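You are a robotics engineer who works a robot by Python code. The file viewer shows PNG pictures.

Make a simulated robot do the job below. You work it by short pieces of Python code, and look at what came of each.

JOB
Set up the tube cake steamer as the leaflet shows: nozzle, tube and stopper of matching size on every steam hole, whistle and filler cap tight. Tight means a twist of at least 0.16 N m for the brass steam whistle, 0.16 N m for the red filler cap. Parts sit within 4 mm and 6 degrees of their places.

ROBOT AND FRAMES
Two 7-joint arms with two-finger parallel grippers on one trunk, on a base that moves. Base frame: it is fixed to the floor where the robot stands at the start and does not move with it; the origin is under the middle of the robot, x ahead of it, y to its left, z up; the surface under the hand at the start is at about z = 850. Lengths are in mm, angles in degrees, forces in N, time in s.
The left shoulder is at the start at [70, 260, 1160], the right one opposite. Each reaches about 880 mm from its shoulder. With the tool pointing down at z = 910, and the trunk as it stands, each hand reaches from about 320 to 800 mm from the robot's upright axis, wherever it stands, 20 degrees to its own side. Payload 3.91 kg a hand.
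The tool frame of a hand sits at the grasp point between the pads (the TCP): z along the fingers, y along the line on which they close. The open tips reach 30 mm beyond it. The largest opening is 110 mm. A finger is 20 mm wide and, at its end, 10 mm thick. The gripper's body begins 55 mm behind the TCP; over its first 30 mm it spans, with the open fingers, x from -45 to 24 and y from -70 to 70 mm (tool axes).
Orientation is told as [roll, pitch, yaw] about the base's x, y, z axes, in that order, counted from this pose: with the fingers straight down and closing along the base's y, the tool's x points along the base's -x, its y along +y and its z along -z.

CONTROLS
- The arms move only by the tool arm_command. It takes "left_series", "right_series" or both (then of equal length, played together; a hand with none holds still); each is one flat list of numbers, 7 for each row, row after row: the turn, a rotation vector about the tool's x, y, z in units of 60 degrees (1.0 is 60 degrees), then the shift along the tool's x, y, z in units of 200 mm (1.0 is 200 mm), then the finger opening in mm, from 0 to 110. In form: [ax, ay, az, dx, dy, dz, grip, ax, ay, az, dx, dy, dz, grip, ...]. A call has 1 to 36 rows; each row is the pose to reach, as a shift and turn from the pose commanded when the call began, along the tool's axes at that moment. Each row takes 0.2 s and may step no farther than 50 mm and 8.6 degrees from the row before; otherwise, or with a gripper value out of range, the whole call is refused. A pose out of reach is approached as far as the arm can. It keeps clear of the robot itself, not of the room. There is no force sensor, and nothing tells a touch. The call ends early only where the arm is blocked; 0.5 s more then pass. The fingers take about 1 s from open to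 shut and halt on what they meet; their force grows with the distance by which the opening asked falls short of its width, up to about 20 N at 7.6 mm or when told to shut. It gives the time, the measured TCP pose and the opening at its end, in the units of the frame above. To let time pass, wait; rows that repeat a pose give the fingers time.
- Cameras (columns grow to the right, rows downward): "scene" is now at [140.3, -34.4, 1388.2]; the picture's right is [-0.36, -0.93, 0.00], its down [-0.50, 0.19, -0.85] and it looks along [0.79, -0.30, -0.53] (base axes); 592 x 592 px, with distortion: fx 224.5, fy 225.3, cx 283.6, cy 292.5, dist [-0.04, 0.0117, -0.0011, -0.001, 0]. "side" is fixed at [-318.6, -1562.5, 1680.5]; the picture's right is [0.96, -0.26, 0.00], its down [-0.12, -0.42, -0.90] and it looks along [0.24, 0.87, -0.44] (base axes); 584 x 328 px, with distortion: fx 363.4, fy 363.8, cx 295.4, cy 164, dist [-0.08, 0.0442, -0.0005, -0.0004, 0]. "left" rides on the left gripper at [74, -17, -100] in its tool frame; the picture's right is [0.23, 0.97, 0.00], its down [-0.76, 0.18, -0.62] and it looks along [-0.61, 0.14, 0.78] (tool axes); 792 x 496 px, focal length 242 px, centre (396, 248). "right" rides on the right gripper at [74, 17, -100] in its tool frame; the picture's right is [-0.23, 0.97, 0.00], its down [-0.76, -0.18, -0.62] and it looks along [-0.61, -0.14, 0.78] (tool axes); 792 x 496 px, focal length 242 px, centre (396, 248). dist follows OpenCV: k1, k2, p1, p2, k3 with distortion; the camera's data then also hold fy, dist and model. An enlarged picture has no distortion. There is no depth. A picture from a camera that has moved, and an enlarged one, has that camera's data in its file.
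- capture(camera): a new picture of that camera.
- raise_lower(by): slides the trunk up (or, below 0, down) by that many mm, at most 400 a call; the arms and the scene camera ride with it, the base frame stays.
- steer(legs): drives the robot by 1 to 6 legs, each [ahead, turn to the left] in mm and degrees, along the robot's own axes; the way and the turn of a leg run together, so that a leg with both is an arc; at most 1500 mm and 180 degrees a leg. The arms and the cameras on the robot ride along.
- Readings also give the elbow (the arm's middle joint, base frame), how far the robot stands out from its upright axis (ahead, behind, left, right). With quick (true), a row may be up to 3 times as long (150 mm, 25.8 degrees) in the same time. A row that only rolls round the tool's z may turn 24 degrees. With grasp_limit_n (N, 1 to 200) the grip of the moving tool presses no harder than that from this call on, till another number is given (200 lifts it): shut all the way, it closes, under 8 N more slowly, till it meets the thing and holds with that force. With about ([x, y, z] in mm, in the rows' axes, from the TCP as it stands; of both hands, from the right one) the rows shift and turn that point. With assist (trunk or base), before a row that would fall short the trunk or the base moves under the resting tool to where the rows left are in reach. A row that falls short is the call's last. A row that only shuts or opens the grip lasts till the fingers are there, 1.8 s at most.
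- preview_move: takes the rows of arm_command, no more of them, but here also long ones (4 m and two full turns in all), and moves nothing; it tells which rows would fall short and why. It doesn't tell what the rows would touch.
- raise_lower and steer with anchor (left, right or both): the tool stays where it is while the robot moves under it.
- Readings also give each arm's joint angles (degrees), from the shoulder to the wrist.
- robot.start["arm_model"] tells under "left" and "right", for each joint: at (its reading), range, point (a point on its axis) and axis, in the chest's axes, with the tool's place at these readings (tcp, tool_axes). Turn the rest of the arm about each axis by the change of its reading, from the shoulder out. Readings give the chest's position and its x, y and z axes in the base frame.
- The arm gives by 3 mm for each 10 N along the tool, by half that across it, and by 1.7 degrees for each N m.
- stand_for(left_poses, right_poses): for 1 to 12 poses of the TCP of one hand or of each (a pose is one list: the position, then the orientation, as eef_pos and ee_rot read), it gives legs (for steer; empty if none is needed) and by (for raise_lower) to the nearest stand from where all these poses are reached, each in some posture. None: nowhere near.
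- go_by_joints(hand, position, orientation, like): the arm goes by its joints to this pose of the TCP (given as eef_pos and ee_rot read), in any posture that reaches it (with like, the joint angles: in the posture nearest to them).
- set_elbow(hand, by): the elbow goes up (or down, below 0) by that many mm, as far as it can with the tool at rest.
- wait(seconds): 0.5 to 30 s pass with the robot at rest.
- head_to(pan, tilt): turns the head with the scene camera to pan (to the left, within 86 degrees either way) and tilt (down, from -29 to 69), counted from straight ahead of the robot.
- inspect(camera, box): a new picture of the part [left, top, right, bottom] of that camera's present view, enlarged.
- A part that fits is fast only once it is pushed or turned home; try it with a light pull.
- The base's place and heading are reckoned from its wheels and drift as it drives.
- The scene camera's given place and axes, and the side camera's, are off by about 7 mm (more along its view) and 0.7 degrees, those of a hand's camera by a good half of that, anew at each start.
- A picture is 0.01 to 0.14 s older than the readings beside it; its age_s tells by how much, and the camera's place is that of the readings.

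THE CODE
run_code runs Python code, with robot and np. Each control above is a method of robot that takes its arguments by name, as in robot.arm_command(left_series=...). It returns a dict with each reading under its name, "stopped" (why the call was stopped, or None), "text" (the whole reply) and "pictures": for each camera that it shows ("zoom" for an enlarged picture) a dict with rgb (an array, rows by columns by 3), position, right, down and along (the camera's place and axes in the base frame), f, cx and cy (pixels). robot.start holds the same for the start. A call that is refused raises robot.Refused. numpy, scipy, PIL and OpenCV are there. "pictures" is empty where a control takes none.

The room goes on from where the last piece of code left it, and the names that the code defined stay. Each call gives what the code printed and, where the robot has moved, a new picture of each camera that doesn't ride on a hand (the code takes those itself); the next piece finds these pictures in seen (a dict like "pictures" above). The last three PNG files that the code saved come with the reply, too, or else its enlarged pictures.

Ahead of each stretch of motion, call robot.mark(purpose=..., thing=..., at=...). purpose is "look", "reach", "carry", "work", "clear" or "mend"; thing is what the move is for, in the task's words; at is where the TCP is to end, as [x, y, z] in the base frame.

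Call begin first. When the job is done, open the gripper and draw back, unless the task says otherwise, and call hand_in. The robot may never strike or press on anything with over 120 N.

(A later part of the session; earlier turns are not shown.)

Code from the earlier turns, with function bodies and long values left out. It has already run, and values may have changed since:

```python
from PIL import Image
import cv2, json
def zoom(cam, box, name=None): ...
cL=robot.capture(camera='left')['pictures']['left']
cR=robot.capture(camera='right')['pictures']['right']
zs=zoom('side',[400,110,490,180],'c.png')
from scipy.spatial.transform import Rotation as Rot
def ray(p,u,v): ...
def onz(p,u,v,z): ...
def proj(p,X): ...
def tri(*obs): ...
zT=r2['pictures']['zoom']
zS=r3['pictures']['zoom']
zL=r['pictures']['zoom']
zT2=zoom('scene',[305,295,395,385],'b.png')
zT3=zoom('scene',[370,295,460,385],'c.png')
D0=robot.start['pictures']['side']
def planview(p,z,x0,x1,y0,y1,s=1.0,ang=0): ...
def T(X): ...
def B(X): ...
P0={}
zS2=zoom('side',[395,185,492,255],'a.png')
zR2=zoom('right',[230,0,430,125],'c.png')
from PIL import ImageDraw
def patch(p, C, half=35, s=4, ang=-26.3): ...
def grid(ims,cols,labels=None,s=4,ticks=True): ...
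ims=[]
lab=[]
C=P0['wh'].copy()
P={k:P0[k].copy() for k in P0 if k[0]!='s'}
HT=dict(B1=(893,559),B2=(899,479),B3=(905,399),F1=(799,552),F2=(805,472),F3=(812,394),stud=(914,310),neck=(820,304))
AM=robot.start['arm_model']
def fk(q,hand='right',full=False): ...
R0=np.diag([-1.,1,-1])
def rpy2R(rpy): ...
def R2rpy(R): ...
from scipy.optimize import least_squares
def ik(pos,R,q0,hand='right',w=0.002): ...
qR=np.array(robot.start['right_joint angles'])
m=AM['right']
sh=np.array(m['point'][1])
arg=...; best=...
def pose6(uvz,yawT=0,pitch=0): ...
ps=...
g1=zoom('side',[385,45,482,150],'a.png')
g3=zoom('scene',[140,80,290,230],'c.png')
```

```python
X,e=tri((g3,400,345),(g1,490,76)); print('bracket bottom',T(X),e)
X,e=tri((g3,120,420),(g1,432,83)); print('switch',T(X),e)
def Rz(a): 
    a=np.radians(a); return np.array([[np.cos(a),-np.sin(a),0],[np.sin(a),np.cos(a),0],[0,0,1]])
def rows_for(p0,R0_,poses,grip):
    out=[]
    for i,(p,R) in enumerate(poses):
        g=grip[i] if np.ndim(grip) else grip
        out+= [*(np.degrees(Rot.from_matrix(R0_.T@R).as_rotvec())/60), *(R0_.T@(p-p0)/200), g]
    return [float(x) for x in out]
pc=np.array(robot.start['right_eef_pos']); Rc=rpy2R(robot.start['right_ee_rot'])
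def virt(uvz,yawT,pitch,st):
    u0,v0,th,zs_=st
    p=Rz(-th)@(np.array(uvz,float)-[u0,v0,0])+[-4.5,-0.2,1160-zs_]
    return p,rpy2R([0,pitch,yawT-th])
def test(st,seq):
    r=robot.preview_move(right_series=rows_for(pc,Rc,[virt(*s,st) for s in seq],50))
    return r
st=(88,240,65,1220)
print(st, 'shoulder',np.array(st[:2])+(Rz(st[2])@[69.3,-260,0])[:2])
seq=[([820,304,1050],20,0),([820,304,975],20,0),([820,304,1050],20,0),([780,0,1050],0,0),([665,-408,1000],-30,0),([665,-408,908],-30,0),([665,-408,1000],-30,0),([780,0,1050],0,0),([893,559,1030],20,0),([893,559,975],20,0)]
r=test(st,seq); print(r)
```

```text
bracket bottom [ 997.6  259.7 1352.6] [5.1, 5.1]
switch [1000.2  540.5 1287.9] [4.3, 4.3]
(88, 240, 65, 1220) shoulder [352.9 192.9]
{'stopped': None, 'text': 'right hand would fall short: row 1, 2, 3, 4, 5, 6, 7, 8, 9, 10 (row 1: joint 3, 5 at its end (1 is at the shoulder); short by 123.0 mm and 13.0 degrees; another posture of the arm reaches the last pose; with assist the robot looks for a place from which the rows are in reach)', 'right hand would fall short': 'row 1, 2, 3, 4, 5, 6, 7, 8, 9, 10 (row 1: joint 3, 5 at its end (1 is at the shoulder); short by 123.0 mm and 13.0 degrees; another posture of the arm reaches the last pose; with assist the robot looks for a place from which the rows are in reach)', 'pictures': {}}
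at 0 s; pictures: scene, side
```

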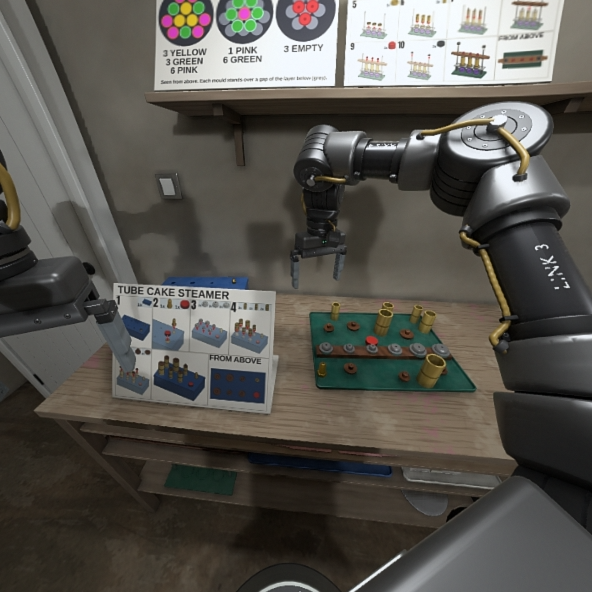

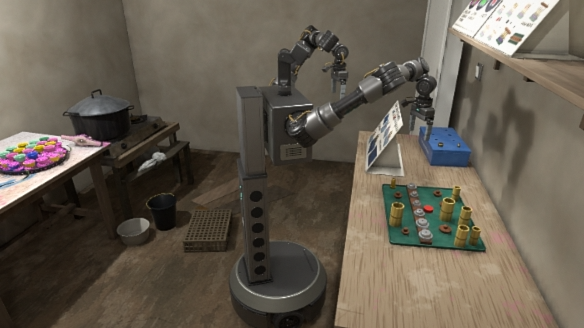

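```python
def fkN(Q,hand='right'):
    m=AM[hand]; N=len(Q); R=np.tile(np.eye(3),(N,1,1)); t=np.zeros((N,3)); pts=[];axs=[]
    for i in range(7):
        a=np.array(m['axis'][i]); a=a/np.linalg.norm(a); p=np.array(m['point'][i])
        pts.append(R@p+t); axs.append(R@a)
        K=np.array([[0,-a[2],a[1]],[a[2],0,-a[0]],[-a[1],a[0],0]]); an=np.radians(Q[:,i]-m['at'][i])[:,None,None]
        Ri=np.eye(3)+np.sin(an)*K+(1-np.cos(an))*(K@K)
        t=np.einsum('nij,nj->ni',R,p-Ri@p)+t; R=R@Ri
    return R@np.array(m['tcp'])+t, R@np.array(m['tool_axes']).T, np.stack(pts,1), np.stack(axs,1)
def ikN(pos,R,hand='right',N=300,it=60,Q0=None,free7=False,seed=0):
    lo,hi=np.array(AM[hand]['range']).T.copy()
    if free7: lo[6]=-1000;hi[6]=1000
    rng=np.random.default_rng(seed)
    Q=rng.uniform(*np.array(AM[hand]['range']).T,(N,7)) if Q0 is None else np.array(Q0,float).reshape(-1,7).copy()
    for k in range(it):
        p,Rt,pts,axs=fkN(Q,hand)
        e=np.c_[pos-p,200*Rot.from_matrix(R@Rt.transpose(0,2,1)).as_rotvec()]
        J=np.concatenate([np.cross(axs,p[:,None]-pts),200*axs],2).transpose(0,2,1)
        def step(J): return np.einsum('nji,nj->ni',J,np.linalg.solve(J@J.transpose(0,2,1)+(30 if k<it-15 else 3)**2*np.eye(6),e[...,None])[...,0])
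        dq=step(J)
        blk=((Q>=hi-1e-6)&(dq>0))|((Q<=lo+1e-6)&(dq<0))
        dq=step(J*(~blk)[:,None,:])
        dq=np.degrees(dq); dq*=np.minimum(1,25/np.abs(dq).max(1).clip(1e-9))[:,None]
        Q=np.clip(Q+dq,lo,hi)
    p,Rt,pts,axs=fkN(Q,hand)
    err=np.linalg.norm(np.c_[pos-p,200*Rot.from_matrix(R@Rt.transpose(0,2,1)).as_rotvec()],axis=1)
    if free7: Q[:,6]=(Q[:,6]+180)%360-180
    return Q,err,pts
def chest_target(uvz,yawT,pitch,st):
    u0,v0,th,zs_=st
    return Rz(-th)@(np.array(uvz,float)-[u0,v0,zs_])-[4,0,0], rpy2R([0,pitch,yawT-th])
def leaf_clear(ptsT):
    # distance of arm centre line to the leaflet's top edge/face
    segs=[(1,3),(3,4),(4,5)]
    S=np.concatenate([ptsT[:,a,None]+(ptsT[:,b]-ptsT[:,a])[:,None]*np.linspace(0,1,12)[None,:,None] for a,b in segs],1)
    s=np.clip(((S[...,0]-435)*150+(S[...,2]-850)*265)/(150**2+265**2),0,1)
    C=np.stack([435+150*s,np.clip(S[...,1],90,510),850+265*s],-1)
    return np.linalg.norm(S-C,axis=-1).min(1)
def fam(uvz,yawT,pitch,st,hand='right',n=8,N=300):
    p,R=chest_target(uvz,yawT,pitch,st)
    Q,err,pts=ikN(p,R,hand,free7=True,N=N)
    ok=err<1; Q=Q[ok]; pts=pts[ok]
    if not len(Q): print(uvz,'none',err.min()); return
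    pT=(pts+[4,0,0])@Rz(st[2]).T+[st[0],st[1],st[3]]
    cl=leaf_clear(pT)
    o=np.argsort(Q[:,2]); print(uvz,len(Q))
    sel=[]
    for i in o:
        if all(np.abs(Q[i,:6]-Q[j,:6]).max()>35 for j in sel): sel.append(i)
    for i in sel: print('   ',Q[i].round(0),'elbow',pT[i,3].round(0),'clear',cl[i].round(0))
for tg,y in [([820,304,975],20),([893,559,975],20),([665,-408,908],-30),([645,-51,908],-30)]: fam(tg,y,0,st)
```

```text
[820, 304, 975] 131
    [-44. 147. -45. 103.  14.  25. 178.] elbow [ 654.  307. 1426.] clear 217.0
    [-28. 130. -26. 102. -26.  24. 163.] elbow [ 682.  193. 1413.] clear 208.0
    [-20. 109.  -1.  98. -66.  14. 149.] elbow [ 710.  109. 1323.] clear 165.0
    [  97.   18.   93.   95.   84.    6. -159.] elbow [ 636.  449. 1263.] clear 138.0
    [ 119.   23.  116.  100.   48.   20. -169.] elbow [ 639.  397. 1373.] clear 202.0
    [139.  35. 138. 103.   7.  25. 176.] elbow [ 658.  289. 1430.] clear 217.0
[893, 559, 975] 119
    [  72.   27.   -6.   25.   60. -106.  -38.] elbow [ 646.  428. 1143.] clear 43.0
    [ 83.  37.  -0.   4. -63. -85.  71.] elbow [ 690.  376. 1212.] clear 100.0
    [  60.   28.    5.   47.   25. -113.   -5.] elbow [ 648.  395. 1083.] clear 12.0
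    [  60.   27.   20.   49.  -12. -113.   23.] elbow [ 646.  394. 1077.] clear 13.0
    [ 101.   30.  147.   31.   56.   56. -119.] elbow [ 673.  401. 1254.] clear 130.0
[665, -408, 908] 73
    [114. 130. -18.  10.   3. -86. -35.] elbow [ 527. -135. 1153.] clear 169.0
[645, -51, 908] 154
    [  24.  128. -117.  120.   -3.    4.  169.] elbow [ 600.  -27. 1405.] clear 152.0
    [  61.  139. -111.  119.  -45.    1.  162.] elbow [ 498. -134. 1338.] clear 153.0
    [ -15.  118. -110.  120.   33.    2.  175.] elbow [ 683.   76. 1369.] clear 153.0
    [  90.  145. -100.  118.  -80.   -5.  157.] elbow [ 449. -171. 1216.] clear 154.0
    [-50. 114. -97. 119.  57.  -0. 179.] elbow [ 720.  131. 1303.] clear 153.0
    [170.  61.  68. 120.  29.   3. 175.] elbow [ 675.   65. 1377.] clear 153.0
    [135.  66.  81. 119.  54.   0. 179.] elbow [ 716.  124. 1313.] clear 153.0
    [  92.   66.  100.  118.   80.   -5. -178.] elbow [ 733.  161. 1218.] clear 104.0
at 0 s; pictures: none, as the robot has not moved
```

```python
def famA_ok(p,R,hand,N=40):
    rng=np.random.default_rng(1)
    Q0=np.c_[rng.uniform(80,170,N),rng.uniform(-10,120,N),rng.uniform(80,147,N),rng.uniform(20,110,N),rng.uniform(0,84,N),rng.uniform(0,70,N),rng.uniform(-170,170,N)]
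    Q,err,pts=ikN(p,R,hand,free7=True,Q0=Q0,it=45)
    ok=(err<1)&(Q[:,2]>40)&(Q[:,5]>-45)&(Q[:,0]>20)
    return Q[ok],pts[ok]
import time
t0=time.time()
for dz in (-180,-240,-300):
    print('dz',dz)
    for az in (-15,0,20,45,70,90,105,120,130):
        row=''
        for rr in (300,350,400,450,500,550,580,600,620,635,650,660,670,680):
            p=np.array([69.8+rr*np.cos(np.radians(az)),-260-rr*np.sin(np.radians(az)),dz])
            Q,_=famA_ok(p,rpy2R([0,0,-az]),'right',N=16)
            row+=f'{rr if len(Q) else "---":>4}'
        print(az,row)
print(time.time()-t0)
```

```text
dz -180
-15  --- --- --- --- --- --- --- --- 620 --- --- --- --- ---
0  --- --- --- 450 500 550 580 600 620 635 --- --- --- ---
20  300 350 400 450 500 550 580 600 620 635 --- --- --- ---
45  300 350 400 450 500 550 580 600 620 635 650 --- --- ---
70  300 350 400 450 500 550 580 600 620 635 650 660 670 680
90  300 350 400 450 500 550 580 600 620 635 650 660 670 680
105  300 350 400 450 500 550 --- --- --- --- --- --- --- ---
120  300 --- --- --- --- --- --- --- --- --- --- --- --- ---
130  --- --- --- --- --- 550 580 600 620 --- --- --- --- ---
dz -240
-15  --- --- --- --- --- --- --- --- 620 635 --- --- --- ---
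0  --- --- --- 450 500 550 580 600 620 635 --- --- --- ---
20  300 350 400 450 500 550 580 600 620 635 --- --- --- ---
45  300 350 400 450 500 550 580 600 620 635 650 --- --- ---
70  300 350 400 450 500 550 580 600 620 635 650 660 670 ---
90  300 350 400 450 500 550 580 600 620 635 650 660 670 680
105  300 350 400 450 500 550 580 --- --- --- --- --- --- ---
120  300 350 400 450 --- --- 580 600 620 --- --- --- --- ---
130  --- --- --- --- 500 550 580 600 620 --- --- --- --- ---
dz -300
-15  --- --- --- --- --- --- --- --- 620 635 --- --- --- ---
0  --- --- --- 450 500 550 580 600 620 635 --- --- --- ---
20  300 350 400 450 500 550 580 600 620 635 --- --- --- ---
45  300 350 400 450 500 550 580 600 620 635 --- --- --- ---
70  300 350 400 450 500 550 580 600 620 635 650 --- --- ---
90  300 350 400 450 500 550 580 600 620 635 650 660 670 680
105  300 350 400 450 500 550 580 600 620 635 650 --- --- ---
120  300 350 400 450 500 550 580 600 620 635 --- --- --- ---
130  300 350 400 450 500 550 580 600 620 635 --- --- --- ---
26.934807777404785
at 0 s; pictures: none, as the robot has not moved
```

```python
class Arm:
    def __init__(s,hand):
        s.h=hand; m=AM[hand]; s.S=np.array(m['point'][1]); s.lo,s.hi=np.array(m['range']).T
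        s.j5=np.linspace(-84,84,29); j4=np.linspace(10,144,135)
        G5,G4=np.meshgrid(s.j5,j4,indexing='ij'); Q=np.zeros((G5.size,7)); Q[:,3]=G4.ravel(); Q[:,4]=G5.ravel()
        p,R,pts,ax=fkN(Q,hand); sh=G5.shape
        s.j4=j4; s.W=(pts[:,5]-s.S).reshape(*sh,3); s.D=np.linalg.norm(s.W,axis=-1)
        s.a6=ax[:,5].reshape(*sh,3); s.R=R.reshape(*sh,3,3); s.ax=ax[0]; s.a7=ax[:,6].reshape(*sh,3)
        s.L=np.linalg.norm(p[0]-pts[0,5]); s.E=pts[0,3]-s.S; s.P5=(pts[:,4]-s.S).reshape(*sh,3)
    def solve(s,p,R):
        t=R[:,2]; W=p-s.L*t-s.S; D=np.linalg.norm(W); w=W/D
        ok=np.where((s.D[:,0]>D)&(s.D[:,-1]<D))[0]
        if not len(ok): return np.zeros((0,7)),np.zeros((0,7,3))
        k=np.array([np.interp(-D,-s.D[i],np.arange(135)) for i in ok]); k0=np.minimum(k.astype(int),133); fr=(k-k0)
        def I(A): f=fr.reshape(-1,*[1]*(A.ndim-2)); return A[ok,k0]*(1-f)+A[ok,k0+1]*f
        w0=I(s.W); w0/=np.linalg.norm(w0,axis=1)[:,None]; a=I(s.a6); R6=I(s.R); a7=I(s.a7)
        ca=(a*w0).sum(1); e1=a-ca[:,None]*w0; sa=np.linalg.norm(e1,axis=1); e1/=sa[:,None]; F0=np.stack([w0,e1,np.cross(w0,e1)],-1)
        ct=t@w; g1=t-ct*w; stt=np.linalg.norm(g1); g1=g1/stt; g2=np.cross(w,g1)
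        c=-ca*ct/(sa*stt); out=[];pt=[]
        for sg in (1,-1):
            v=np.abs(c)<=1
            if not v.any(): continue
            e=c[v,None]*g1+sg*np.sqrt(1-c[v,None]**2)*g2
            F1=np.stack([np.tile(w,(v.sum(),1)),e,np.cross(w,e)],-1); Rs=F1@F0[v].transpose(0,2,1)
            A1,A2,A3=s.ax[0],s.ax[1],s.ax[2]
            def ang(axis,x,y):
                axis=np.broadcast_to(axis,np.broadcast(x,y).shape)
                x=x-(x*axis).sum(-1)[...,None]*axis; y=y-(y*axis).sum(-1)[...,None]*axis
                return np.degrees(np.arctan2((np.cross(x,y)*axis).sum(-1),(x*y).sum(-1)))
            d=Rs@A3; sgn=np.sign(np.cross(A2,A3)@A1)
            j2=np.degrees(np.arcsin(np.clip(d@A1*sgn,-1,1))); j1=ang(A1,np.broadcast_to(A3,d.shape),d)
            R12=(Rot.from_rotvec(np.radians(j1)[:,None]*A1)*Rot.from_rotvec(np.radians(j2)[:,None]*A2)).as_matrix()
            j3=ang(A3,np.broadcast_to(A2,d.shape),(R12.transpose(0,2,1)@Rs)@A2)
            Rl=Rs.transpose(0,2,1)@R
            j6=ang(a[v],R6[v][:,:,2],Rl[:,:,2])
            Rm=Rot.from_rotvec(-np.radians(j6)[:,None]*a[v]).as_matrix()@Rl
            j7=ang(a7[v],R6[v][:,:,0],Rm[:,:,0])
            j4=10+k[v]; j5=s.j5[ok][v]
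            pp=np.zeros((v.sum(),7,3))+s.S; pp[:,3]+=Rs@s.E; pp[:,4]+=np.einsum('nij,nj->ni',Rs,I(s.P5)[v]); pp[:,5]+=W; pp[:,6]=p
            wr=lambda x:(x+180)%360-180
            out+=[np.c_[j1,j2,j3,j4,j5,j6,j7],np.c_[wr(j1+180),wr(180-j2),wr(j3+180),j4,j5,j6,j7]]; pt+=[pp,pp]
        if not out: return np.zeros((0,7)),np.zeros((0,7,3))
        return np.concatenate(out),np.concatenate(pt)
    def margin(s,Q): return np.minimum(Q-s.lo,s.hi-Q)[:,:6].min(1)
AR={h:Arm(h) for h in ('left','right')}
for h in AR:
    p=np.array([500,-400 if h=='right' else 400,-200.]); R=rpy2R([0,10,20])
    Q,pp=AR[h].solve(p,R); P_,R_,_,_=fkN(Q,h)
    print(h,len(Q),np.abs(P_-p).max(),np.abs(R_-R).max()); print(Q[AR[h].margin(Q)>0].round(0)[::3])
```

```text
left 116 0.10992919316902316 0.00015591934880019448
[[ 118.   46. -126.   95.  -78.   27.  154.]
 [ 127.   39. -147.   98.  -60.   33.  159.]
 [ 123.   -5.  135.   99.   48.   36. -160.]
 [ 116.  -10.  121.   97.   66.   31. -154.]
 [ -62.  134.   54.   95.  -78.   27.  154.]
 [ -53.  141.   33.   98.  -60.   33.  159.]]
right 116 0.0797271578001073 0.00012391608399604098
[[ 119.   42. -130.   97.  -78.   24.  117.]
 [ 127.   -5.  144.  102.   30.   37.  155.]
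 [ 121.  -11.  131.  101.   48.   34.  162.]
 [ 113.  -16.  115.   99.   66.   29.  167.]
 [ -61.  138.   50.   97.  -78.   24.  117.]
 [ -52.  145.   31.   99.  -60.   31.  123.]]
at 0 s; pictures: none, as the robot has not moved
```

```python
PT={k:T(P[k]) for k in P}
def famsel(Q,f):
    up=Q[:,5]>-45
    if f=='A': return up&(Q[:,2]>30)&(Q[:,0]>20)
    if f=='Cp': return up&(Q[:,1]>92)&(Q[:,2]<70)
    if f=='C': return up&(Q[:,1]<88)&(Q[:,2]<0)
    if f=='B': return ~up
def best(hand,f,uvz,st,pitch=0,yaw=0):
    p,R=chest_target(uvz,yaw,pitch,st); Q,pp=AR[hand].solve(p,R)
    if not len(Q): return -99
    k=famsel(Q,f)
    if not k.any(): return -99
    Q=Q[k]; pT=(pp[k]+[4,0,0])@Rz(st[2]).T+[st[0],st[1],st[3]]
    m=np.minimum(AR[hand].margin(Q),Q[:,3]-18); m=np.minimum(m,(leaf_clear(pT)-80)/3)
    return m.max()
def targets():
    tg={}
    for k,X in PT.items():
        z={'n':908,'s':898,'t':X[2]-5,'c':886,'w':899}[k[0]]
        tg[k]=[(X[0],X[1],z),(X[0],X[1],z+90)]
    for k,(u,v) in HT.items(): tg[k]=[(u,v,976),(u,v,1090 if k[0] in 'BF' else 1020)]
    return tg
TG=targets()
def evalst(hand,f,st): return {k:min(best(hand,f,x,st) for x in v) for k,v in TG.items()}
res=[]
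t0=time.time()
for hand,sg in (('right',1),('left',-1)):
  for f,ths in (('A',(35,45,55,65,75)),('Cp',(60,70,80,90,100))):
    for th in ths:
      off=(Rz(sg*th)@[74,-260*sg,0])[:2]
      for vS in (140,180,220):
        for zs_ in ((1200,1260,1320) if f=='A' else (1100,1160)):
          st=(90,vS-off[1],sg*th,zs_); e=evalst(hand,f,st)
          res.append((sum(x>1 for x in e.values()),hand,f,np.round(st),[k for k,x in e.items() if x<=1]))
res.sort(key=lambda x:-x[0])
for x in res[:25]: print(x)
print(time.time()-t0,len(TG))
```

```text
(np.int64(24), 'right', 'A', array([  90.,  183.,   65., 1320.]), ['tS2', 'tM2', 'B1', 'B2'])
(np.int64(24), 'right', 'A', array([  90.,  136.,   75., 1320.]), ['tS2', 'tM2', 'B1', 'B2'])
(np.int64(23), 'left', 'Cp', array([  90.,  214.,  -90., 1100.]), ['nL2', 'tS2', 'tM2', 'wh', 'B1'])
(np.int64(23), 'left', 'Cp', array([  90.,  214.,  -90., 1160.]), ['nL2', 'tS2', 'tM2', 'wh', 'B1'])
(np.int64(23), 'left', 'Cp', array([  90.,  254.,  -90., 1100.]), ['nL2', 'tS2', 'tM2', 'sS2', 'B1'])
(np.int64(22), 'right', 'A', array([  90.,  272.,   45., 1320.]), ['nL2', 'tM1', 'tS2', 'tM2', 'B1', 'B2'])
(np.int64(22), 'right', 'A', array([  90.,  229.,   55., 1320.]), ['tM1', 'tS2', 'tM2', 'tL2', 'B1', 'B2'])
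(np.int64(22), 'right', 'A', array([  90.,  269.,   55., 1320.]), ['nL2', 'tM1', 'tS2', 'tM2', 'sL2', 'B1'])
(np.int64(22), 'right', 'A', array([  90.,  216.,   75., 1320.]), ['nL2', 'tM1', 'tS2', 'tM2', 'sL2', 'sS2'])
(np.int64(22), 'right', 'Cp', array([  90.,  246.,   60., 1100.]), ['tS2', 'tM2', 'B1', 'B2', 'F1', 'F2'])
(np.int64(22), 'right', 'Cp', array([  90.,  246.,   60., 1160.]), ['nL2', 'tS2', 'tM2', 'B1', 'B2', 'F1'])
(np.int64(22), 'left', 'A', array([  90.,   97.,  -65., 1260.]), ['tS2', 'tM2', 'wh', 'B1', 'B2', 'F1'])
(np.int64(22), 'left', 'A', array([  90.,  137.,  -65., 1320.]), ['nL2', 'tM1', 'tS2', 'tM2', 'sL2', 'B1'])
(np.int64(22), 'left', 'Cp', array([  90.,  254.,  -90., 1160.]), ['nL2', 'tM1', 'tS2', 'tM2', 'sL2', 'sS2'])
(np.int64(21), 'right', 'A', array([  90.,  272.,   45., 1260.]), ['nL2', 'tS2', 'tM2', 'sL2', 'sS2', 'B1', 'B2'])
(np.int64(21), 'right', 'A', array([  90.,  312.,   45., 1320.]), ['nL2', 'tM1', 'tS2', 'tM2', 'sL2', 'B1', 'B2'])
(np.int64(21), 'right', 'A', array([  90.,  223.,   65., 1320.]), ['nS2', 'nL2', 'tM1', 'tS2', 'tM2', 'sL2', 'B1'])
(np.int64(21), 'right', 'A', array([  90.,  263.,   65., 1320.]), ['nL2', 'tM1', 'tS2', 'tM2', 'sL2', 'sM2', 'sS2'])
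(np.int64(21), 'right', 'A', array([  90.,  136.,   75., 1260.]), ['nS2', 'nM2', 'tL1', 'tS2', 'tM2', 'wh', 'B1'])
(np.int64(21), 'right', 'A', array([  90.,  176.,   75., 1320.]), ['nS1', 'nL2', 'tM1', 'tS2', 'tM2', 'sL2', 'B1'])
(np.int64(21), 'right', 'Cp', array([  90.,  199.,   70., 1160.]), ['nL2', 'tS2', 'tM2', 'tL2', 'sS1', 'sS2', 'B1'])
(np.int64(21), 'right', 'Cp', array([  90.,  239.,   70., 1160.]), ['nL2', 'tM1', 'tS2', 'tM2', 'tL2', 'sL2', 'sS1'])
(np.int64(21), 'left', 'A', array([  90.,   97.,  -65., 1200.]), ['tS2', 'tM2', 'tL2', 'wh', 'B1', 'B2', 'F1'])
(np.int64(21), 'left', 'A', array([  90.,   97.,  -65., 1320.]), ['nL2', 'tM1', 'tS2', 'tM2', 'B1', 'B2', 'F1'])
(np.int64(21), 'left', 'A', array([  90.,  177.,  -65., 1200.]), ['nL2', 'tM1', 'tS2', 'tM2', 'sL2', 'sS2', 'B1'])
25.47063398361206 28
at 0 s; pictures: none, as the robot has not moved
```

```python
for nm,uv in dict(crate_r1=(227,250),crate_r2=(232,220),bucket=(168,228),stove=(190,185),tableleg=(108,232)).items(): print(nm,T(onz(D0,*uv,0)))
vSs=np.arange(-250,451,25)
for hand,th,zs_ in (('left',-90,1120),('left',-90,1180),('right',90,1120),('right',90,1180)):
    sg=1 if hand=='right' else -1
    off=(Rz(th)@[74,-260*sg,0])[:2]
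    print(hand,th,zs_,'vS from',vSs[0],'step 25')
    print('      '+''.join('|' if v%100==0 else ' ' for v in vSs))
    for k,v in TG.items():
        row=''
        for vS in vSs:
            st=(90,vS-off[1],th,zs_); m=min(best(hand,'Cp',x,st) for x in v)
            row+='#' if m>8 else ('+' if m>2 else '.')
        print(f'{k:5s} {row}')
```

```text
crate_r1 [-464.9  378.4    0. ]
crate_r2 [-557.8  741.1    0. ]
bucket [-1013.6   536.1     0. ]
stove [-1149.7  1211.3     0. ]
tableleg [-1448.7   390.5     0. ]
left -90 1120 vS from -250 step 25
        |   |   |   |   |   |   |  
nM1   ++++++++++++++#############++
nS1   #+++++++++###############++..
nS2   +++++++###############++.....
nM2   ++++###############++........
nL1   #################+...........
nL2   ##############+..............
tS1   #######################++....
tM1   #################+...........
tL1   +#################+++........
tS2   ###########++................
tM2   ############++...............
tL2   ......+#########++...........
cap   ##+##################++......
wh    .................++#######+++
sM1   ##########################++.
sL1   #######################+.....
sL2   ################+............
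sM2   .............++##########++..
sS1   ........+##########++........
sS2   .++############++............
B1    ..................+##########
B2    ...............+#############
B3    ............+################
F1    ..............++++..+++++++##
F2    ...........++++.+++++++####++
F3    ........++++++++++++####+++++
stud  .........+###################
neck  .....+++++++#################
left -90 1180 vS from -250 step 25
        |   |   |   |   |   |   |  
nM1   +##+++++++++++#############++
nS1   #+++++++++##############++...
nS2   +++++++##############++......
nM2   ++++###############+.........
nL1   +###############+............
nL2   #############++..............
tS1   ######################+......
tM1   ###############+.............
tL1   ##################++.........
tS2   ##########+..................
tM2   ###########+.................
tL2   .....++#########+++..........
cap   ####################+........
wh    .................++########++
sM1   #########################+...
sL1   #####################+.......
sL2   ##############++.............
sM2   .............++#########++...
sS1   ........++########++.........
sS2   .++##########+++.............
B1    ..................###########
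B2    ...............##############
B3    ............+################
F1    ..............+++++++++######
F2    ...........+++++++++#########
F3    ........+++++++++############
stud  .........####################
neck  ....+#++++###################
right 90 1120 vS from -250 step 25
        |   |   |   |   |   |   |  
nM1   ###++++++++++++++............
nS1   #+++++++++#+++...............
nS2   +++++++#+++..................
nM2   ++++#+++.....................
nL1   ###+++.......................
nL2   +++..........................
tS1   ##################++++++.....
tM1   ###########++++##............
tL1   +########++++......+.........
tS2   #######+++##.................
tM2   ###++++++..++................
tL2   .............................
cap   ##+#######+++................
wh    +............................
sM1   #################++++........
sL1   ##############+++++....+.....
sL2   ######+++.......+............
sM2   .............................
sS1   .............................
sS2   .+...........................
B1    .................+###########
B2    ..............++#############
B3    ............+################
F1    .............+##+############
F2    ..........+##+#############++
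F3    .......+################+++++
stud  .........+###################
neck  ...+#########################
right 90 1180 vS from -250 step 25
        |   |   |   |   |   |   |  
nM1   ###+++++++++++##++...........
nS1   #+++++++++###+++.............
nS2   +++++++###+++................
nM2   ++++####++...................
nL1   +####++......................
nL2   ##+++........................
tS1   ####################++#+.....
tM1   ############+++#+............
tL1   ##########++++.....+.........
tS2   #########+#+.................
tM2   #####++++++++................
tL2   .............................
cap   ############+++..............
wh    +............................
sM1   ##################++++.....+.
sL1   ###############+++++...+.....
sL2   #######++++.....+............
sM2   .............................
sS1   .............................
sS2   .++..........................
B1    .................+###########
B2    ..............+##############
B3    ...........+#################
F1    .............+###############
F2    ..........+##################
F3    .......++####################
stud  ........+####################
neck  ....+########################
at 0 s; pictures: none, as the robot has not moved
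```

```python
def show(hand,f,uvz,st,yaw=0,pitch=0,name=''):
    p,R=chest_target(uvz,yaw,pitch,st); Q,pp=AR[hand].solve(p,R)
    k=famsel(Q,f)&(AR[hand].margin(Q)>=0) if len(Q) else []
    if not np.any(k): print(name,'none'); return
    Q=Q[k]; pT=(pp[k]+[4,0,0])@Rz(st[2]).T+[st[0],st[1],st[3]]; cl=leaf_clear(pT)
    o=np.argsort(Q[:,4]); i,j=o[0],o[-1]
    print(f'{name:5s} clear {cl.min():.0f}..{cl.max():.0f}',Q[i].round(0),pT[i,3].round(0),Q[j].round(0),pT[j,3].round(0))
for zs_ in (1130,1180):
  for vS in (225,130):
    st=(90,vS+74,-90,zs_); print(st)
    for k in ('stud','neck','B1','B2','B3','F1','F2','F3'): show('left','Cp',TG[k][0],st,yaw=90,name=k)
    for k in ('wh','cap','nM1','nL1','nL2'): show('left','Cp',TG[k][0],st,yaw=90,name=k)
```

```text
(90, 299, -90, 1130)
stud  clear 87..146 [  54.  124.  -76.   62.  -84.   25. -148.] [ 681.  372. 1245.] [ -30.  112. -131.   62.   84.   25.  -49.] [ 709.  182. 1245.]
neck  clear 95..179 [  63.  137.  -75.   96.  -84.   19. -127.] [ 631.  450. 1252.] [ -50.  121. -122.   96.   84.   19.  -72.] [ 689.  104. 1252.]
B1    clear 63..120 [  62.  123. -132.   24.  -72.   66.  177.] [ 682.  397. 1199.] [  44.  131. -145.   55.    6.   63. -117.] [ 648.  406. 1281.]
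B2    clear 89..136 [  60.  129.  -96.   43.  -84.   34. -176.] [ 663.  414. 1234.] [  27.  125. -146.   64.   36.   53.  -91.] [ 669.  340. 1300.]
B3    clear 94..144 [  59.  129.  -85.   57.  -84.   27. -160.] [ 663.  408. 1243.] [   3.  116. -146.   65.   66.   39.  -66.] [ 698.  259. 1279.]
F1    clear 161..173 [  41.  147. -127.   82.  -24.   46. -139.] [ 578.  440. 1345.] [  30.  138. -147.   83.   18.   46. -116.] [ 617.  383. 1349.]
F2    clear 148..178 [  35.  146. -117.   93.  -24.   40. -130.] [ 582.  410. 1367.] [  10.  129. -146.   91.   42.   37.  -99.] [ 656.  291. 1346.]
F3    clear 91..179 [  66.  145.  -81.   91.  -84.   19. -141.] [ 593.  490. 1252.] [ -31.  113. -141.   91.   84.   19.  -79.] [ 707.  179. 1252.]
wh    clear 51..126 [-43. 102.  43. 132. -84.   6. -39.] [ 716.  142. 1187.] [-28. 144. -21. 132. -18.   6. -39.] [ 580.   58. 1382.]
cap   clear 71..155 [-63. 121.  43.  72. -72.  20. -79.] [ 664.   26. 1206.] [-51. 145. -19.  83.  -6.  38. -43.] [ 574.  -31. 1299.]
nM1   clear 56..144 [-19. 101.  18. 116. -84.   8. -60.] [ 720.  171. 1194.] [-30. 147. -35. 119.  -6.  17. -48.] [ 571.   48. 1383.]
nL1 none
nL2 none
(90, 204, -90, 1130)
stud  clear 90..139 [  58.  127.  -87.   51.  -84.   29. -164.] [ 671.  301. 1240.] [   9.  118. -145.   63.   60.   44.  -68.] [ 694.  181. 1283.]
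neck  clear 91..177 [  66.  144.  -82.   88.  -84.   19. -143.] [ 597.  391. 1252.] [ -28.  112. -143.   88.   84.   19.  -77.] [ 708.   93. 1252.]
B1 none
B2    clear 63..110 [  62.  123. -140.   25.  -60.   72. -174.] [ 679.  307. 1197.] [  49.  130. -146.   50.    0.   66. -122.] [ 650.  321. 1264.]
B3    clear 77..130 [  59.  125. -104.   32.  -84.   42.  178.] [ 678.  298. 1221.] [  32.  126. -146.   61.   30.   57.  -95.] [ 666.  262. 1294.]
F1    clear 93..149 [  68.  141. -114.   33.  -84.   41.  160.] [ 612.  390. 1222.] [  49.  143. -145.   64.  -12.   58. -142.] [ 591.  368. 1303.]
F2    clear 160..167 [  45.  147. -126.   78.  -30.   47. -144.] [ 579.  356. 1332.] [  34.  139. -146.   79.   12.   49. -120.] [ 612.  305. 1342.]
F3    clear 151..174 [  39.  146. -117.   88.  -30.   42. -135.] [ 583.  330. 1354.] [  16.  131. -146.   88.   36.   41. -102.] [ 648.  220. 1347.]
wh none
cap   clear 49..180 [-57. 103.  52.  92. -84.   7. -77.] [ 713.   29. 1173.] [-42. 145. -33. 101.   0.  27. -46.] [ 580.  -89. 1337.]
nM1   clear 56..151 [ 48. 105. -48. 130. -84.   8. -60.] [ 722.  171. 1195.] [-24. 147. -51. 131.   0.   9. -58.] [ 578.  -10. 1399.]
nL1   clear 133..184 [-63. 127.  44.  71. -72.  23. -74.] [ 637. -100. 1223.] [-50. 146.  -8.  82. -18.  40. -44.] [ 563. -130. 1306.]
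nL2   clear 179..181 [-65. 146.  13.  55. -42.  50. -61.] [ 557. -170. 1236.] [-64. 147.   9.  57. -36.  51. -56.] [ 554. -170. 1242.]
(90, 299, -90, 1180)
stud  clear 111..172 [  66.  122.  -83.   63.  -84.   17. -148.] [ 687.  383. 1254.] [ -45.  108. -120.   63.   84.   17.  -49.] [ 719.  173. 1254.]
neck  clear 116..200 [  72.  135.  -82.   96.  -84.   12. -127.] [ 640.  457. 1259.] [ -62.  117. -111.   96.   84.   12.  -72.] [ 700.  100. 1259.]
B1    clear 98..149 [  70.  123. -129.   25.  -72.   55.  177.] [ 680.  408. 1226.] [  50.  129. -147.   56.    0.   58. -122.] [ 656.  413. 1304.]
B2    clear 113..164 [  71.  129.  -96.   43.  -84.   24. -175.] [ 663.  429. 1247.] [  32.  123. -144.   67.   24.   49.  -99.] [ 676.  349. 1330.]
B3    clear 116..171 [  70.  128.  -89.   57.  -84.   18. -160.] [ 667.  421. 1253.] [   1.  110. -146.   65.   66.   33.  -66.] [ 711.  253. 1294.]
F1    clear 190..196 [  51.  147. -124.   81.  -36.   38. -146.] [ 580.  472. 1354.] [  38.  137. -144.   84.    6.   42. -123.] [ 620.  408. 1375.]
F2    clear 177..201 [  53.  147. -109.   91.  -48.   30. -140.] [ 581.  472. 1353.] [  15.  126. -145.   92.   36.   33. -102.] [ 668.  303. 1373.]
F3    clear 113..201 [  74.  143.  -86.   92.  -84.   12. -141.] [ 600.  500. 1259.] [ -44.  107. -129.   92.   84.   12.  -79.] [ 718.  177. 1259.]
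wh    clear 88..126 [-56. 101.  46. 130. -78.  -2. -41.] [ 717.  134. 1216.] [-39. 144. -21. 131. -12.  -1. -40.] [ 584.   16. 1394.]
cap   clear 122..178 [-63. 125.  27.  75. -54.  24. -71.] [ 653.   10. 1258.] [-59. 145. -19.  81.   0.  35. -39.] [ 575.  -50. 1313.]
nM1   clear 77..150 [-51.  95.  46. 114. -84.   1. -62.] [ 725.  168. 1199.] [-40. 146. -34. 118.   0.  11. -47.] [ 578.   11. 1395.]
nL1 none
nL2 none
(90, 204, -90, 1180)
stud  clear 114..167 [  69.  126.  -90.   52.  -84.   20. -163.] [ 674.  314. 1251.] [   9.  112. -147.   63.   60.   38.  -69.] [ 708.  175. 1300.]
neck  clear 113..199 [  74.  143.  -87.   89.  -84.   13. -143.] [ 604.  401. 1259.] [ -41.  107. -132.   89.   84.   13.  -78.] [ 719.   90. 1258.]
B1 none
B2    clear 97..138 [  69.  123. -139.   26.  -60.   64. -174.] [ 679.  315. 1224.] [  55.  129. -145.   49.  -12.   61. -132.] [ 657.  328. 1286.]
B3    clear 106..158 [  70.  125. -102.   33.  -84.   30.  178.] [ 677.  315. 1239.] [  37.  124. -145.   63.   18.   53. -103.] [ 673.  270. 1323.]
F1    clear 117..175 [  76.  142. -109.   34.  -84.   29.  161.] [ 605.  405. 1240.] [  55.  142. -145.   63.  -18.   52. -146.] [ 596.  382. 1323.]
F2    clear 187..191 [  55.  146. -123.   76.  -42.   39. -151.] [ 581.  386. 1339.] [  40.  137. -146.   80.    6.   44. -123.] [ 621.  321. 1366.]
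F3    clear 180..197 [  57.  147. -108.   85.  -54.   30. -146.] [ 582.  388. 1336.] [  21.  128. -146.   89.   30.   36. -105.] [ 660.  233. 1374.]
wh    clear 126..126 [ -7. 112. -24. 144. -54. -10. -43.] [ 706.   87. 1305.] [-40. 146. -42. 143.   6. -13. -53.] [ 581.  -79. 1396.]
cap   clear 96..202 [-58. 105.  42.  92. -72.   7. -75.] [ 711.   20. 1220.] [-51. 144. -32.  99.   6.  22. -44.] [ 583. -117. 1349.]
nM1   clear 78..154 [ 71. 101. -76. 128. -84.  -0. -62.] [ 728.  166. 1200.] [-38. 145. -51. 129.  12.   2. -58.] [ 585.  -70. 1401.]
nL1   clear 163..206 [-65. 129.  35.  73. -60.  24. -69.] [ 633. -109. 1262.] [-57. 146.  -9.  80. -12.  36. -41.] [ 564. -148. 1325.]
nL2 none
at 0 s; pictures: none, as the robot has not moved
```

```python
print('cake table corner',[T(onz(D0,111,144,z)) for z in (700,850)],[T(onz(D0,0,215,z)) for z in (700,850)])
for st in [(-4,-2,-107,1200),(-4,-2,-100,1200),(10,-10,-104,1200),(-4,-2,-90,1200)]:
    print(st)
    for z in (899,960,1020): show('left','Cp',(564,-36,z),st,yaw=60,name='wh')
    X=np.array([st[0],st[1],0])+Rz(st[2])@[-10,770,1040]
    show('left','Cp',X,st,yaw=90+st[2]+90,name='out'); print(X)
zs_=1200; vSs=np.arange(-150,351,25)
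print('      '+''.join('|' if v%100==0 else ' ' for v in vSs),vSs[0])
for k,v in TG.items():
    row=''
    for vS in vSs:
        st=(88,vS+74,-90,zs_); m=min(best('left','Cp',x,st) for x in v)
        row+='#' if m>8 else ('+' if m>2 else '.')
    print(f'{k:5s} {row}')
```

```text
cake table corner [array([-1324.6,   505.2,   700. ]), array([-1059.7,   192. ,   850. ])] [array([-1294.1,  -403.5,   700. ]), array([-1033.9,  -577.7,   850. ])]
(-4, -2, -107, 1200)
wh    clear 126..126 [  45.  145. -135.  125.  -12.    1. -140.] [ 515.   -2. 1393.] [ -56.   96. -112.  124.   78.   -4. -131.] [ 585. -263. 1216.]
wh    clear 132..132 [  29.  146. -134.  128.    0.    8. -138.] [ 493.  -60. 1452.] [ -40.  100. -137.  127.   84.    5. -134.] [ 580. -270. 1249.]
wh    clear 159..159 [  11.  145. -139.  129.   18.   17. -137.] [ 473. -139. 1486.] [   2.  135. -146.  129.   36.   17. -136.] [ 500. -197. 1455.]
out   clear 242..361 [  62.  132.  -77.   83.  -84.   19. -136.] [ 570.  -45. 1316.] [ -45.  117. -123.   83.   84.   19.  -63.] [ 530. -340. 1316.]
[ 735.3 -217.6 1040. ]
(-4, -2, -100, 1200)
wh    clear 126..126 [  56.  146. -118.  130.  -36.   -4. -136.] [ 514.   91. 1356.] [ -64.  107.  -98.  129.   72.   -5. -132.] [ 592. -256. 1240.]
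wh    clear 132..132 [  30.  146. -118.  133.  -12.    4. -134.] [ 499.   -3. 1451.] [ -56.  111. -116.  133.   78.    5. -135.] [ 582. -266. 1273.]
wh    clear 159..159 [   7.  147. -123.  133.   12.   14. -135.] [ 475. -109. 1498.] [ -52.  114. -132.  134.   84.   15. -136.] [ 572. -273. 1300.]
out   clear 210..298 [  62.  132.  -77.   83.  -84.   19. -136.] [ 571.   25. 1316.] [ -45.  117. -123.   83.   84.   19.  -63.] [ 567. -273. 1316.]
[ 756.  -125.9 1040. ]
(10, -10, -104, 1200)
wh    clear 126..126 [  47.  146. -131.  129.  -18.   -3. -140.] [ 526.   27. 1388.] [ -44.  100. -118.  129.   72.   -5. -136.] [ 606. -253. 1240.]
wh    clear 132..132 [  27.  145. -131.  132.    0.    5. -139.] [ 510.  -54. 1456.] [ -52.  102. -126.  132.   84.    5. -139.] [ 601. -267. 1249.]
wh    clear 159..159 [   8.  145. -135.  133.   18.   14. -139.] [ 488. -138. 1491.] [  -9.  129. -146.  133.   48.   15. -139.] [ 537. -228. 1427.]
out   clear 229..347 [  62.  132.  -77.   83.  -84.   19. -136.] [ 585.  -23. 1316.] [ -45.  117. -123.   83.   84.   19.  -63.] [ 561. -320. 1316.]
[ 759.5 -186.6 1040. ]
(-4, -2, -90, 1200)
wh    clear 75..126 [  90.  140.  -99.  135.  -84.   -6. -125.] [ 525.  192. 1194.] [ -62.  123.  -87.  135.   60.   -7. -129.] [ 590. -235. 1285.]
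wh    clear 132..132 [  80.  141.  -84.  139.  -84.    5. -122.] [ 519.  194. 1249.] [ -64.  128. -101.  138.   72.    3. -133.] [ 574. -260. 1297.]
wh    clear 159..159 [  72.  144.  -71.  140.  -84.   16. -121.] [ 504.  194. 1300.] [ -61.  132. -116.  139.   78.   15. -134.] [ 557. -271. 1323.]
out   clear 198..230 [  62.  132.  -77.   83.  -84.   19. -136.] [ 557.  125. 1316.] [ -45.  117. -123.   83.   84.   19.  -63.] [ 605. -169. 1316.]
[ 766.    8. 1040.]
        |   |   |   |   |   -150
nM1   +++++++++############
nS1   ++++++##############+
nS2   +++##############++..
nM2   ##############++.....
nL1   ###########++........
nL2   ########++...........
tS1   #################++..
tM1   ##########++.........
tL1   ##############+......
tS2   #####+...............
tM2   ######++.............
tL2   .++#########++.......
cap   ###############++....
wh    .............++######
sM1   ####################+
sL1   ################+....
sL2   #########++..........
sM2   .........++########++
sS1   ....+########+++.....
sS2   #########++..........
B1    ..............+######
B2    ...........+#########
B3    ........+############
F1    ..........+++++++++##
F2    .......++++++++######
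F3    ....++++++++#########
stud  .....+###############
neck  .#++++###############
at 0 s; pictures: none, as the robot has not moved
```

```python
LOG=[]
def rd(r,tag=''):
    global last
    last=r; LOG.append((tag,{k:v for k,v in r.items() if k not in('pictures','text')}))
    print(tag,'t',r['t'],'stopped',r['stopped'],'| tcpT',T(r['left_eef_pos']),'rot',r['left_ee_rot'],'w',r['left_width'])
    print('   q',r['left_joint angles'],'elbowT',T(r['left_elbow']),'base',r['robot x, y, heading'],'chest',r['chest position'])
    extra=[k for k in r if k not in robot.start]
    for k in extra: print('   ',k,r[k])
robot.mark(purpose='reach',thing='brass steam whistle',at=[float(x) for x in B([564,-36,1000])])
r=robot.raise_lower(by=40); rd(r,'raise')
r=robot.steer(legs=[[0,-133.3]]); rd(r,'turn')
r=robot.head_to(pan=84,tilt=35); rd(r,'head')
print(r['text'])
```

```text
raise t 1.2 stopped None | tcpT [ 266.6  282.7 1252.3] rot [0.0, 0.0, 0.0] w 110.4
   q [141.6, 22.7, -90.5, 117.5, -83.6, 51.1, -172.2] elbowT [  97.7  466.1 1485.3] base [-4.5, -0.2, -0.0] chest [0.4, -0.7, 1200.4]
turn t 7.0 stopped None | tcpT [  13.6 -386.7 1253.5] rot [0.1, 0.0, -134.5] w 110.4
   q [142.4, 22.6, -91.4, 117.4, -82.7, 51.5, -172.3] elbowT [ 264.8 -396.4 1483.2] base [-3.1, 1.2, -134.7] chest [-0.2, 0.4, 1199.2]
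head t 9.2 stopped None | tcpT [  14.  -387.9 1253.7] rot [0.1, 0.0, -134.4] w 110.4
   q [142.4, 22.6, -91.4, 117.4, -82.7, 51.5, -172.3] elbowT [ 264.9 -396.  1484.2] base [-3.1, 1.2, -134.6] chest [-0.0, 0.3, 1199.2]
t: 9.2
left_eef_pos: [-159.3, -354.0, 1253.7]
left_ee_rot: [0.1, 0.0, -134.4]
left_width: 110.4
left_joint angles: [142.4, 22.6, -91.4, 117.4, -82.7, 51.5, -172.3]
left_elbow: [62.0, -472.4, 1484.2]
right_eef_pos: [-614.9, -204.9, 1178.1]
right_ee_rot: [0.0, 0.0, -134.6]
right_width: 110.1
right_joint angles: [131.9, 23.3, -126.2, 76.8, -84.0, 40.5, 133.2]
right_elbow: [-522.0, 23.3, 1423.4]
trunk travel left (down, up): [-710.0, 230.0]
robot x, y, heading: [-3.1, 1.2, -134.6]
stands out: [632.0, 284.0, 436.0, 471.0]
chest position: [-0.0, 0.3, 1199.2]
chest axes: [[-0.7025, -0.7117, -0.0002], [0.7117, -0.7025, 0.0001], [-0.0002, -0.0001, 1.0]]
head pan, tilt: [84.0, 35.0]
at 9 s; pictures: scene, side
```

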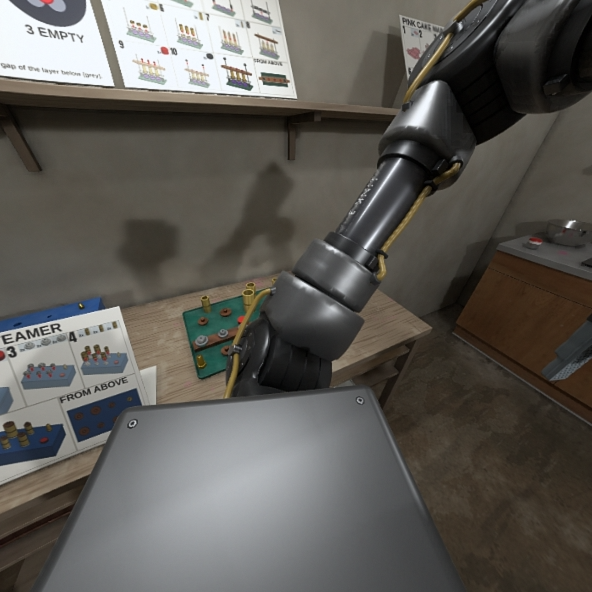

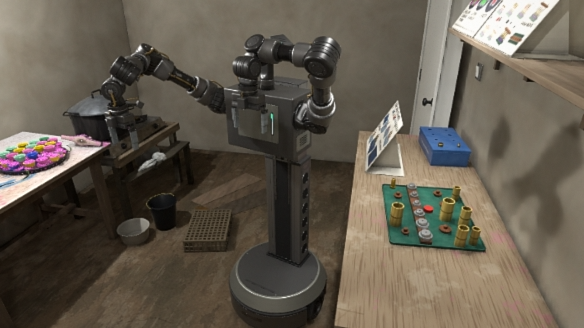

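```python
w1=zoom('scene',[170,280,270,385],'a.png')
w2=zoom('scene',[0,280,165,445],'b.png')
w3=zoom('side',[400,110,490,180],'c.png')
for k in ('wh','tS1','sM1','nM1','sM2','tL1'): print(k,proj(w1,P[k]))
print('leaflet',proj(w2,B([583,92,1118])),proj(w2,B([436.6,91,850])),'stud',proj(w2,B([914,310,960])))
cLa=robot.capture(camera='left')['pictures']['left']
def cam_in_tool(c,r):
    Rt=rpy2R(r['left_ee_rot']); return Rt.T@(c['position']-np.array(r['left_eef_pos'])), Rt.T@np.c_[c['right'],c['down'],c['along']]
np.set_printoptions(precision=4)
print(cam_in_tool(cL,robot.start)); print(cam_in_tool(cLa,last))
np.set_printoptions(precision=1)
print(robot.capture(camera='left'))
```

```text
wh [175.1 418.5]
tS1 [213.2  93. ]
sM1 [198.7 208.2]
nM1 [188.9 318.6]
sM2 [331.9 369.2]
tL1 [459.   65.4]
leaflet [423.5  86. ] [558.2 502.2] stud [285.9  80.9]
(array([  74.2248,  -16.8   , -100.4297]), array([[ 0.2282, -0.7624, -0.6056],
       [ 0.9737,  0.1776,  0.1433],
       [-0.0017, -0.6223,  0.7828]]))
(array([  74.5091,  -17.7845, -100.0312]), array([[ 0.2256, -0.7619, -0.6071],
       [ 0.9742,  0.1781,  0.1384],
       [ 0.0025, -0.6227,  0.7824]]))
{'stopped': None, 'text': 'taken', 'taken': '', 'pictures': {'left': {'position': array([-120. , -288.2, 1353.7]), 'right': array([ 0.9, -0.5, -0. ]), 'down': array([-0.4, -0.7,  0.6]), 'along': array([-0.3, -0.5, -0.8]), 'f': 241.5, 'cx': 396.0, 'cy': 248.0, 'age_s': 0.04, 'rgb': array([[[ 33,  26,  18],
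        [ 33,  26,  19],
        [ 33,  25,  18],
        ...,
        [117, 102,  55],
        [118, 102,  54],
        [119, 103,  54]],

       [[ 33,  26,  18],
        [ 32,  25,  17],
        [ 32,  26,  17],
        ...,
        [111,  95,  49],
        [113,  97,  49],
        [111,  96,  47]],

       [[ 33,  26,  18],
        [ 32,  26,  18],
        [ 33,  27,  18],
        ...,
        [107,  91,  44],
        [107,  92,  44],
        [106,  91,  42]],

       ...,

       [[ 33,  31,  27],
        [ 32,  30,  26],
        [ 32,  31,  27],
        ...,
        [144, 134, 119],
        [143, 133, 118],
        [142, 132, 117]],

       [[ 34,  32,  27],
        [ 33,  31,  27],
        [ 33,  31,  27],
        ...,
        [141, 132, 117],
        [142, 132, 117],
        [140, 131, 116]],

       [[ 34,  33,  27],
        [ 33,  32,  27],
        [ 33,  32,  27],
        ...,
        [142, 134, 118],
        [142, 134, 117],
        [143, 133, 118]]], shape=(496, 792, 3), dtype=uint8)}}}
at 9 s; pictures: a.png, b.png, c.png
```

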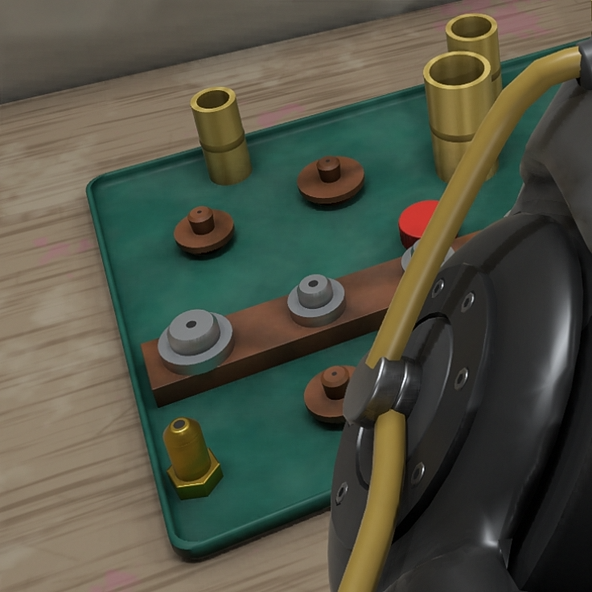

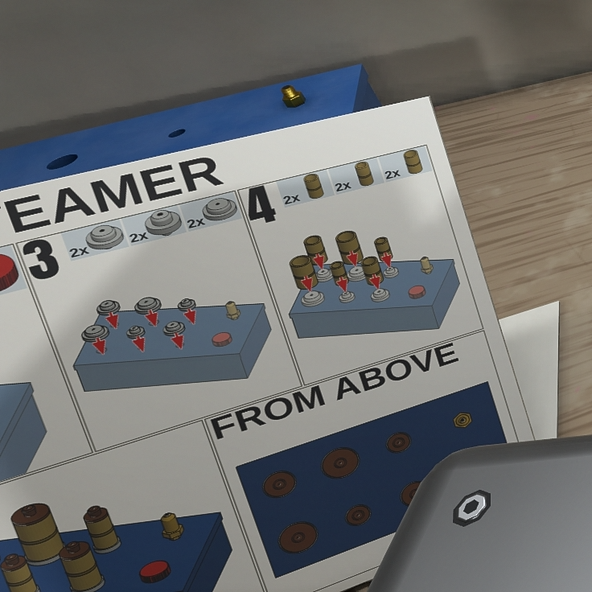

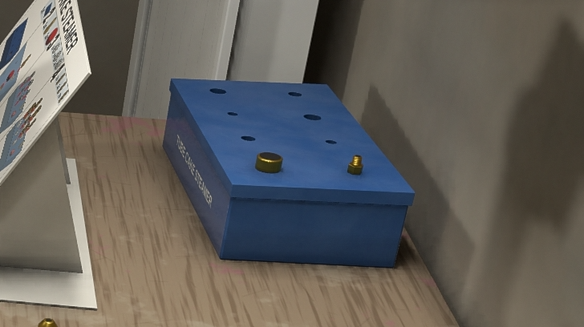

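```python
def stand(r=None):
    r=r or last; c=T(r['chest position']); ax=np.array(r['chest axes'])
    th=r['robot x, y, heading'][2]+26.3
    b=T([*r['robot x, y, heading'][:2],0])
    return (b[0],b[1],th,c[2])
st=stand(); print(st)
for z in (899,960,990,1010,1030): show('left','Cp',(564,-36,z),st,yaw=90,name='wh')
p,R=chest_target((564,-36,1000),90,0,st); Q,pp=AR['left'].solve(p,R); k=famsel(Q,'Cp')&(AR['left'].margin(Q)>0); print(Q[k])
qn=np.array(last['left_joint angles'])
qg=Q[k][np.argmax(AR['left'].margin(Q[k]))]
S_=np.linspace(0,1,11)[:,None]; p_,R_,pts,_=fkN(qn+(qg-qn)*S_,'left')
toT=lambda x:(x+[4,0,0])@Rz(st[2]).T+[st[0],st[1],st[3]]
print(np.c_[toT(p_),toT(pts[:,3]),toT(pts[:,5]),np.degrees(np.arccos(-R_[:,2,2]))])
```

```text
(np.float64(-3.3107933631776816), np.float64(-0.29773697509482855), -108.3, np.float64(1199.2))
wh    clear 126..126 [  46.  146. -137.  125.  -12.    1. -110.] [ 512.   -4. 1393.] [ -43.   95. -125.  123.   78.   -3. -101.] [ 583. -263. 1216.]
wh    clear 132..132 [  30.  146. -136.  127.    0.    9. -109.] [ 490.  -61. 1451.] [ -31.   99. -147.  126.   84.    5. -103.] [ 578. -270. 1249.]
wh    clear 143..143 [  19.  144. -139.  128.   12.   13. -108.] [ 484. -112. 1469.] [  10.  135. -147.  128.   30.   13. -107.] [ 509. -174. 1445.]
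wh    clear 153..153 [  17.  147. -138.  128.   12.   16. -108.] [ 470. -117. 1484.] [   8.  137. -146.  128.   30.   16. -107.] [ 496. -178. 1459.]
wh    clear 165..165 [  12.  146. -140.  128.   18.   19. -107.] [ 463. -143. 1491.] [   6.  140. -146.  128.   30.   19. -107.] [ 482. -182. 1473.]
[[  18.2  145.4 -138.9  128.    12.    14.6 -107.9]
 [  15.1  142.3 -141.5  127.9   18.    14.6 -107.5]
 [  12.   139.2 -144.   127.9   24.    14.5 -107.1]
 [   9.   136.  -146.3  127.8   30.    14.3 -106.7]]
code22:14: RuntimeWarning: invalid value encountered in arccos
  print(np.c_[toT(p_),toT(pts[:,3]),toT(pts[:,5]),np.degrees(np.arccos(-R_[:,2,2]))])
[[  10.1 -390.5 1252.6  262.1 -398.5 1485.    10.  -390.4 1442.6    0. ]
 [  28.7 -430.2 1181.2  320.1 -454.  1406.7   57.2 -477.  1363.1   16.8]
 [  56.4 -448.3 1100.   381.6 -473.3 1321.7  116.2 -530.1 1260.7   32.2]
 [  94.  -443.3 1017.4  443.6 -455.7 1245.5  186.  -541.9 1151.2   45.2]
 [ 142.  -416.   941.6  501.7 -407.  1192.   263.5 -511.8 1051.8   54.5]
 [ 200.4 -369.2  879.9  550.3 -337.9 1170.7  343.9 -445.5  978.4   58.8]
 [ 268.4 -306.8  839.5  583.5 -262.3 1185.7  420.7 -354.4  942.6   57.1]
 [ 343.9 -234.1  826.7  596.2 -194.6 1234.1  487.1 -253.2  950.2   49.5]
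 [ 423.1 -158.1  847.4  584.5 -146.7 1307.1  536.4 -157.7 1000.    36.6]
 [ 499.5  -88.2  905.3  547.2 -126.6 1391.1  563.2  -82.  1084.2   19.7]
 [ 564.   -35.9 1000.   485.4 -136.  1470.8  564.   -36.  1190.     nan]]
at 9 s; pictures: none, as the robot has not moved
```

```python
for X in [(564,-36,1080),(580,-80,1080),(600,-100,1080),(600,-100,1100),(580,-140,1100)]:
    show('left','Cp',X,st,yaw=90,name=str(X))
```

```text
(564, -36, 1080) clear 201..201 [   2.  146. -145.  126.   30.   28. -106.] [ 446. -191. 1502.] [   2.  146. -145.  126.   30.   28. -106.] [ 446. -191. 1502.]
(580, -80, 1080) clear 230..230 [  -3.  146. -136.  126.   30.   28.  -98.] [ 441. -218. 1501.] [ -15.  134. -146.  125.   54.   27.  -96.] [ 478. -280. 1447.]
(600, -100, 1080) clear 246..246 [  -4.  145. -132.  122.   30.   29.  -94.] [ 444. -226. 1497.] [ -27.  125. -147.  121.   72.   25.  -89.] [ 503. -318. 1392.]
(600, -100, 1100) clear 259..259 [  -8.  145. -135.  121.   36.   32.  -92.] [ 437. -243. 1497.] [ -23.  131. -147.  120.   66.   29.  -88.] [ 483. -309. 1425.]
(580, -140, 1100) clear 289..289 [ -17.  145. -131.  126.   42.   30.  -88.] [ 422. -290. 1490.] [ -42.  125. -144.  125.   84.   27.  -85.] [ 488. -364. 1366.]
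at 9 s; pictures: none, as the robot has not moved
```

```python
def RyT(yawT,pitch=0): return rpy2R([0,pitch,yawT-26.3])
p,R=chest_target((590,-90,1085),90,0,st); Q,pp=AR['left'].solve(p,R); k=famsel(Q,'Cp')&(AR['left'].margin(Q)>0)
qg=Q[k][np.argmax(AR['left'].margin(Q[k]))]; print(qg)
tp=B([590,-90,1085])
robot.mark(purpose='reach',thing='brass steam whistle',at=[float(x) for x in B([564,-36,899])])
r=robot.go_by_joints(hand='left',position=[float(x) for x in tp],orientation=[0,0,90-26.3],like=[float(x) for x in qg]); rd(r,'gbj')
CMD=[tp.copy(),RyT(90)]
VIEWS=[]
def snap(name=None):
    c=robot.capture(camera='left')['pictures']['left']
    if name: Image.fromarray(c['rgb']).save(name)
    return c
c1=snap('a.png')
```

```text
[ -10.   140.7 -139.2  123.6   42.    28.8  -94.5]
gbj t 15.9 stopped None | tcpT [ 589.8  -91.  1085.6] rot [-0.1, -0.2, 63.6] w 110.4
   q [-11.2, 140.7, -138.6, 124.7, 42.3, 28.2, -94.6] elbowT [ 456.9 -259.2 1479.6] base [-3.1, 1.2, -134.6] chest [-0.4, -0.9, 1200.0]
at 16 s; pictures: scene, side, a.png
```

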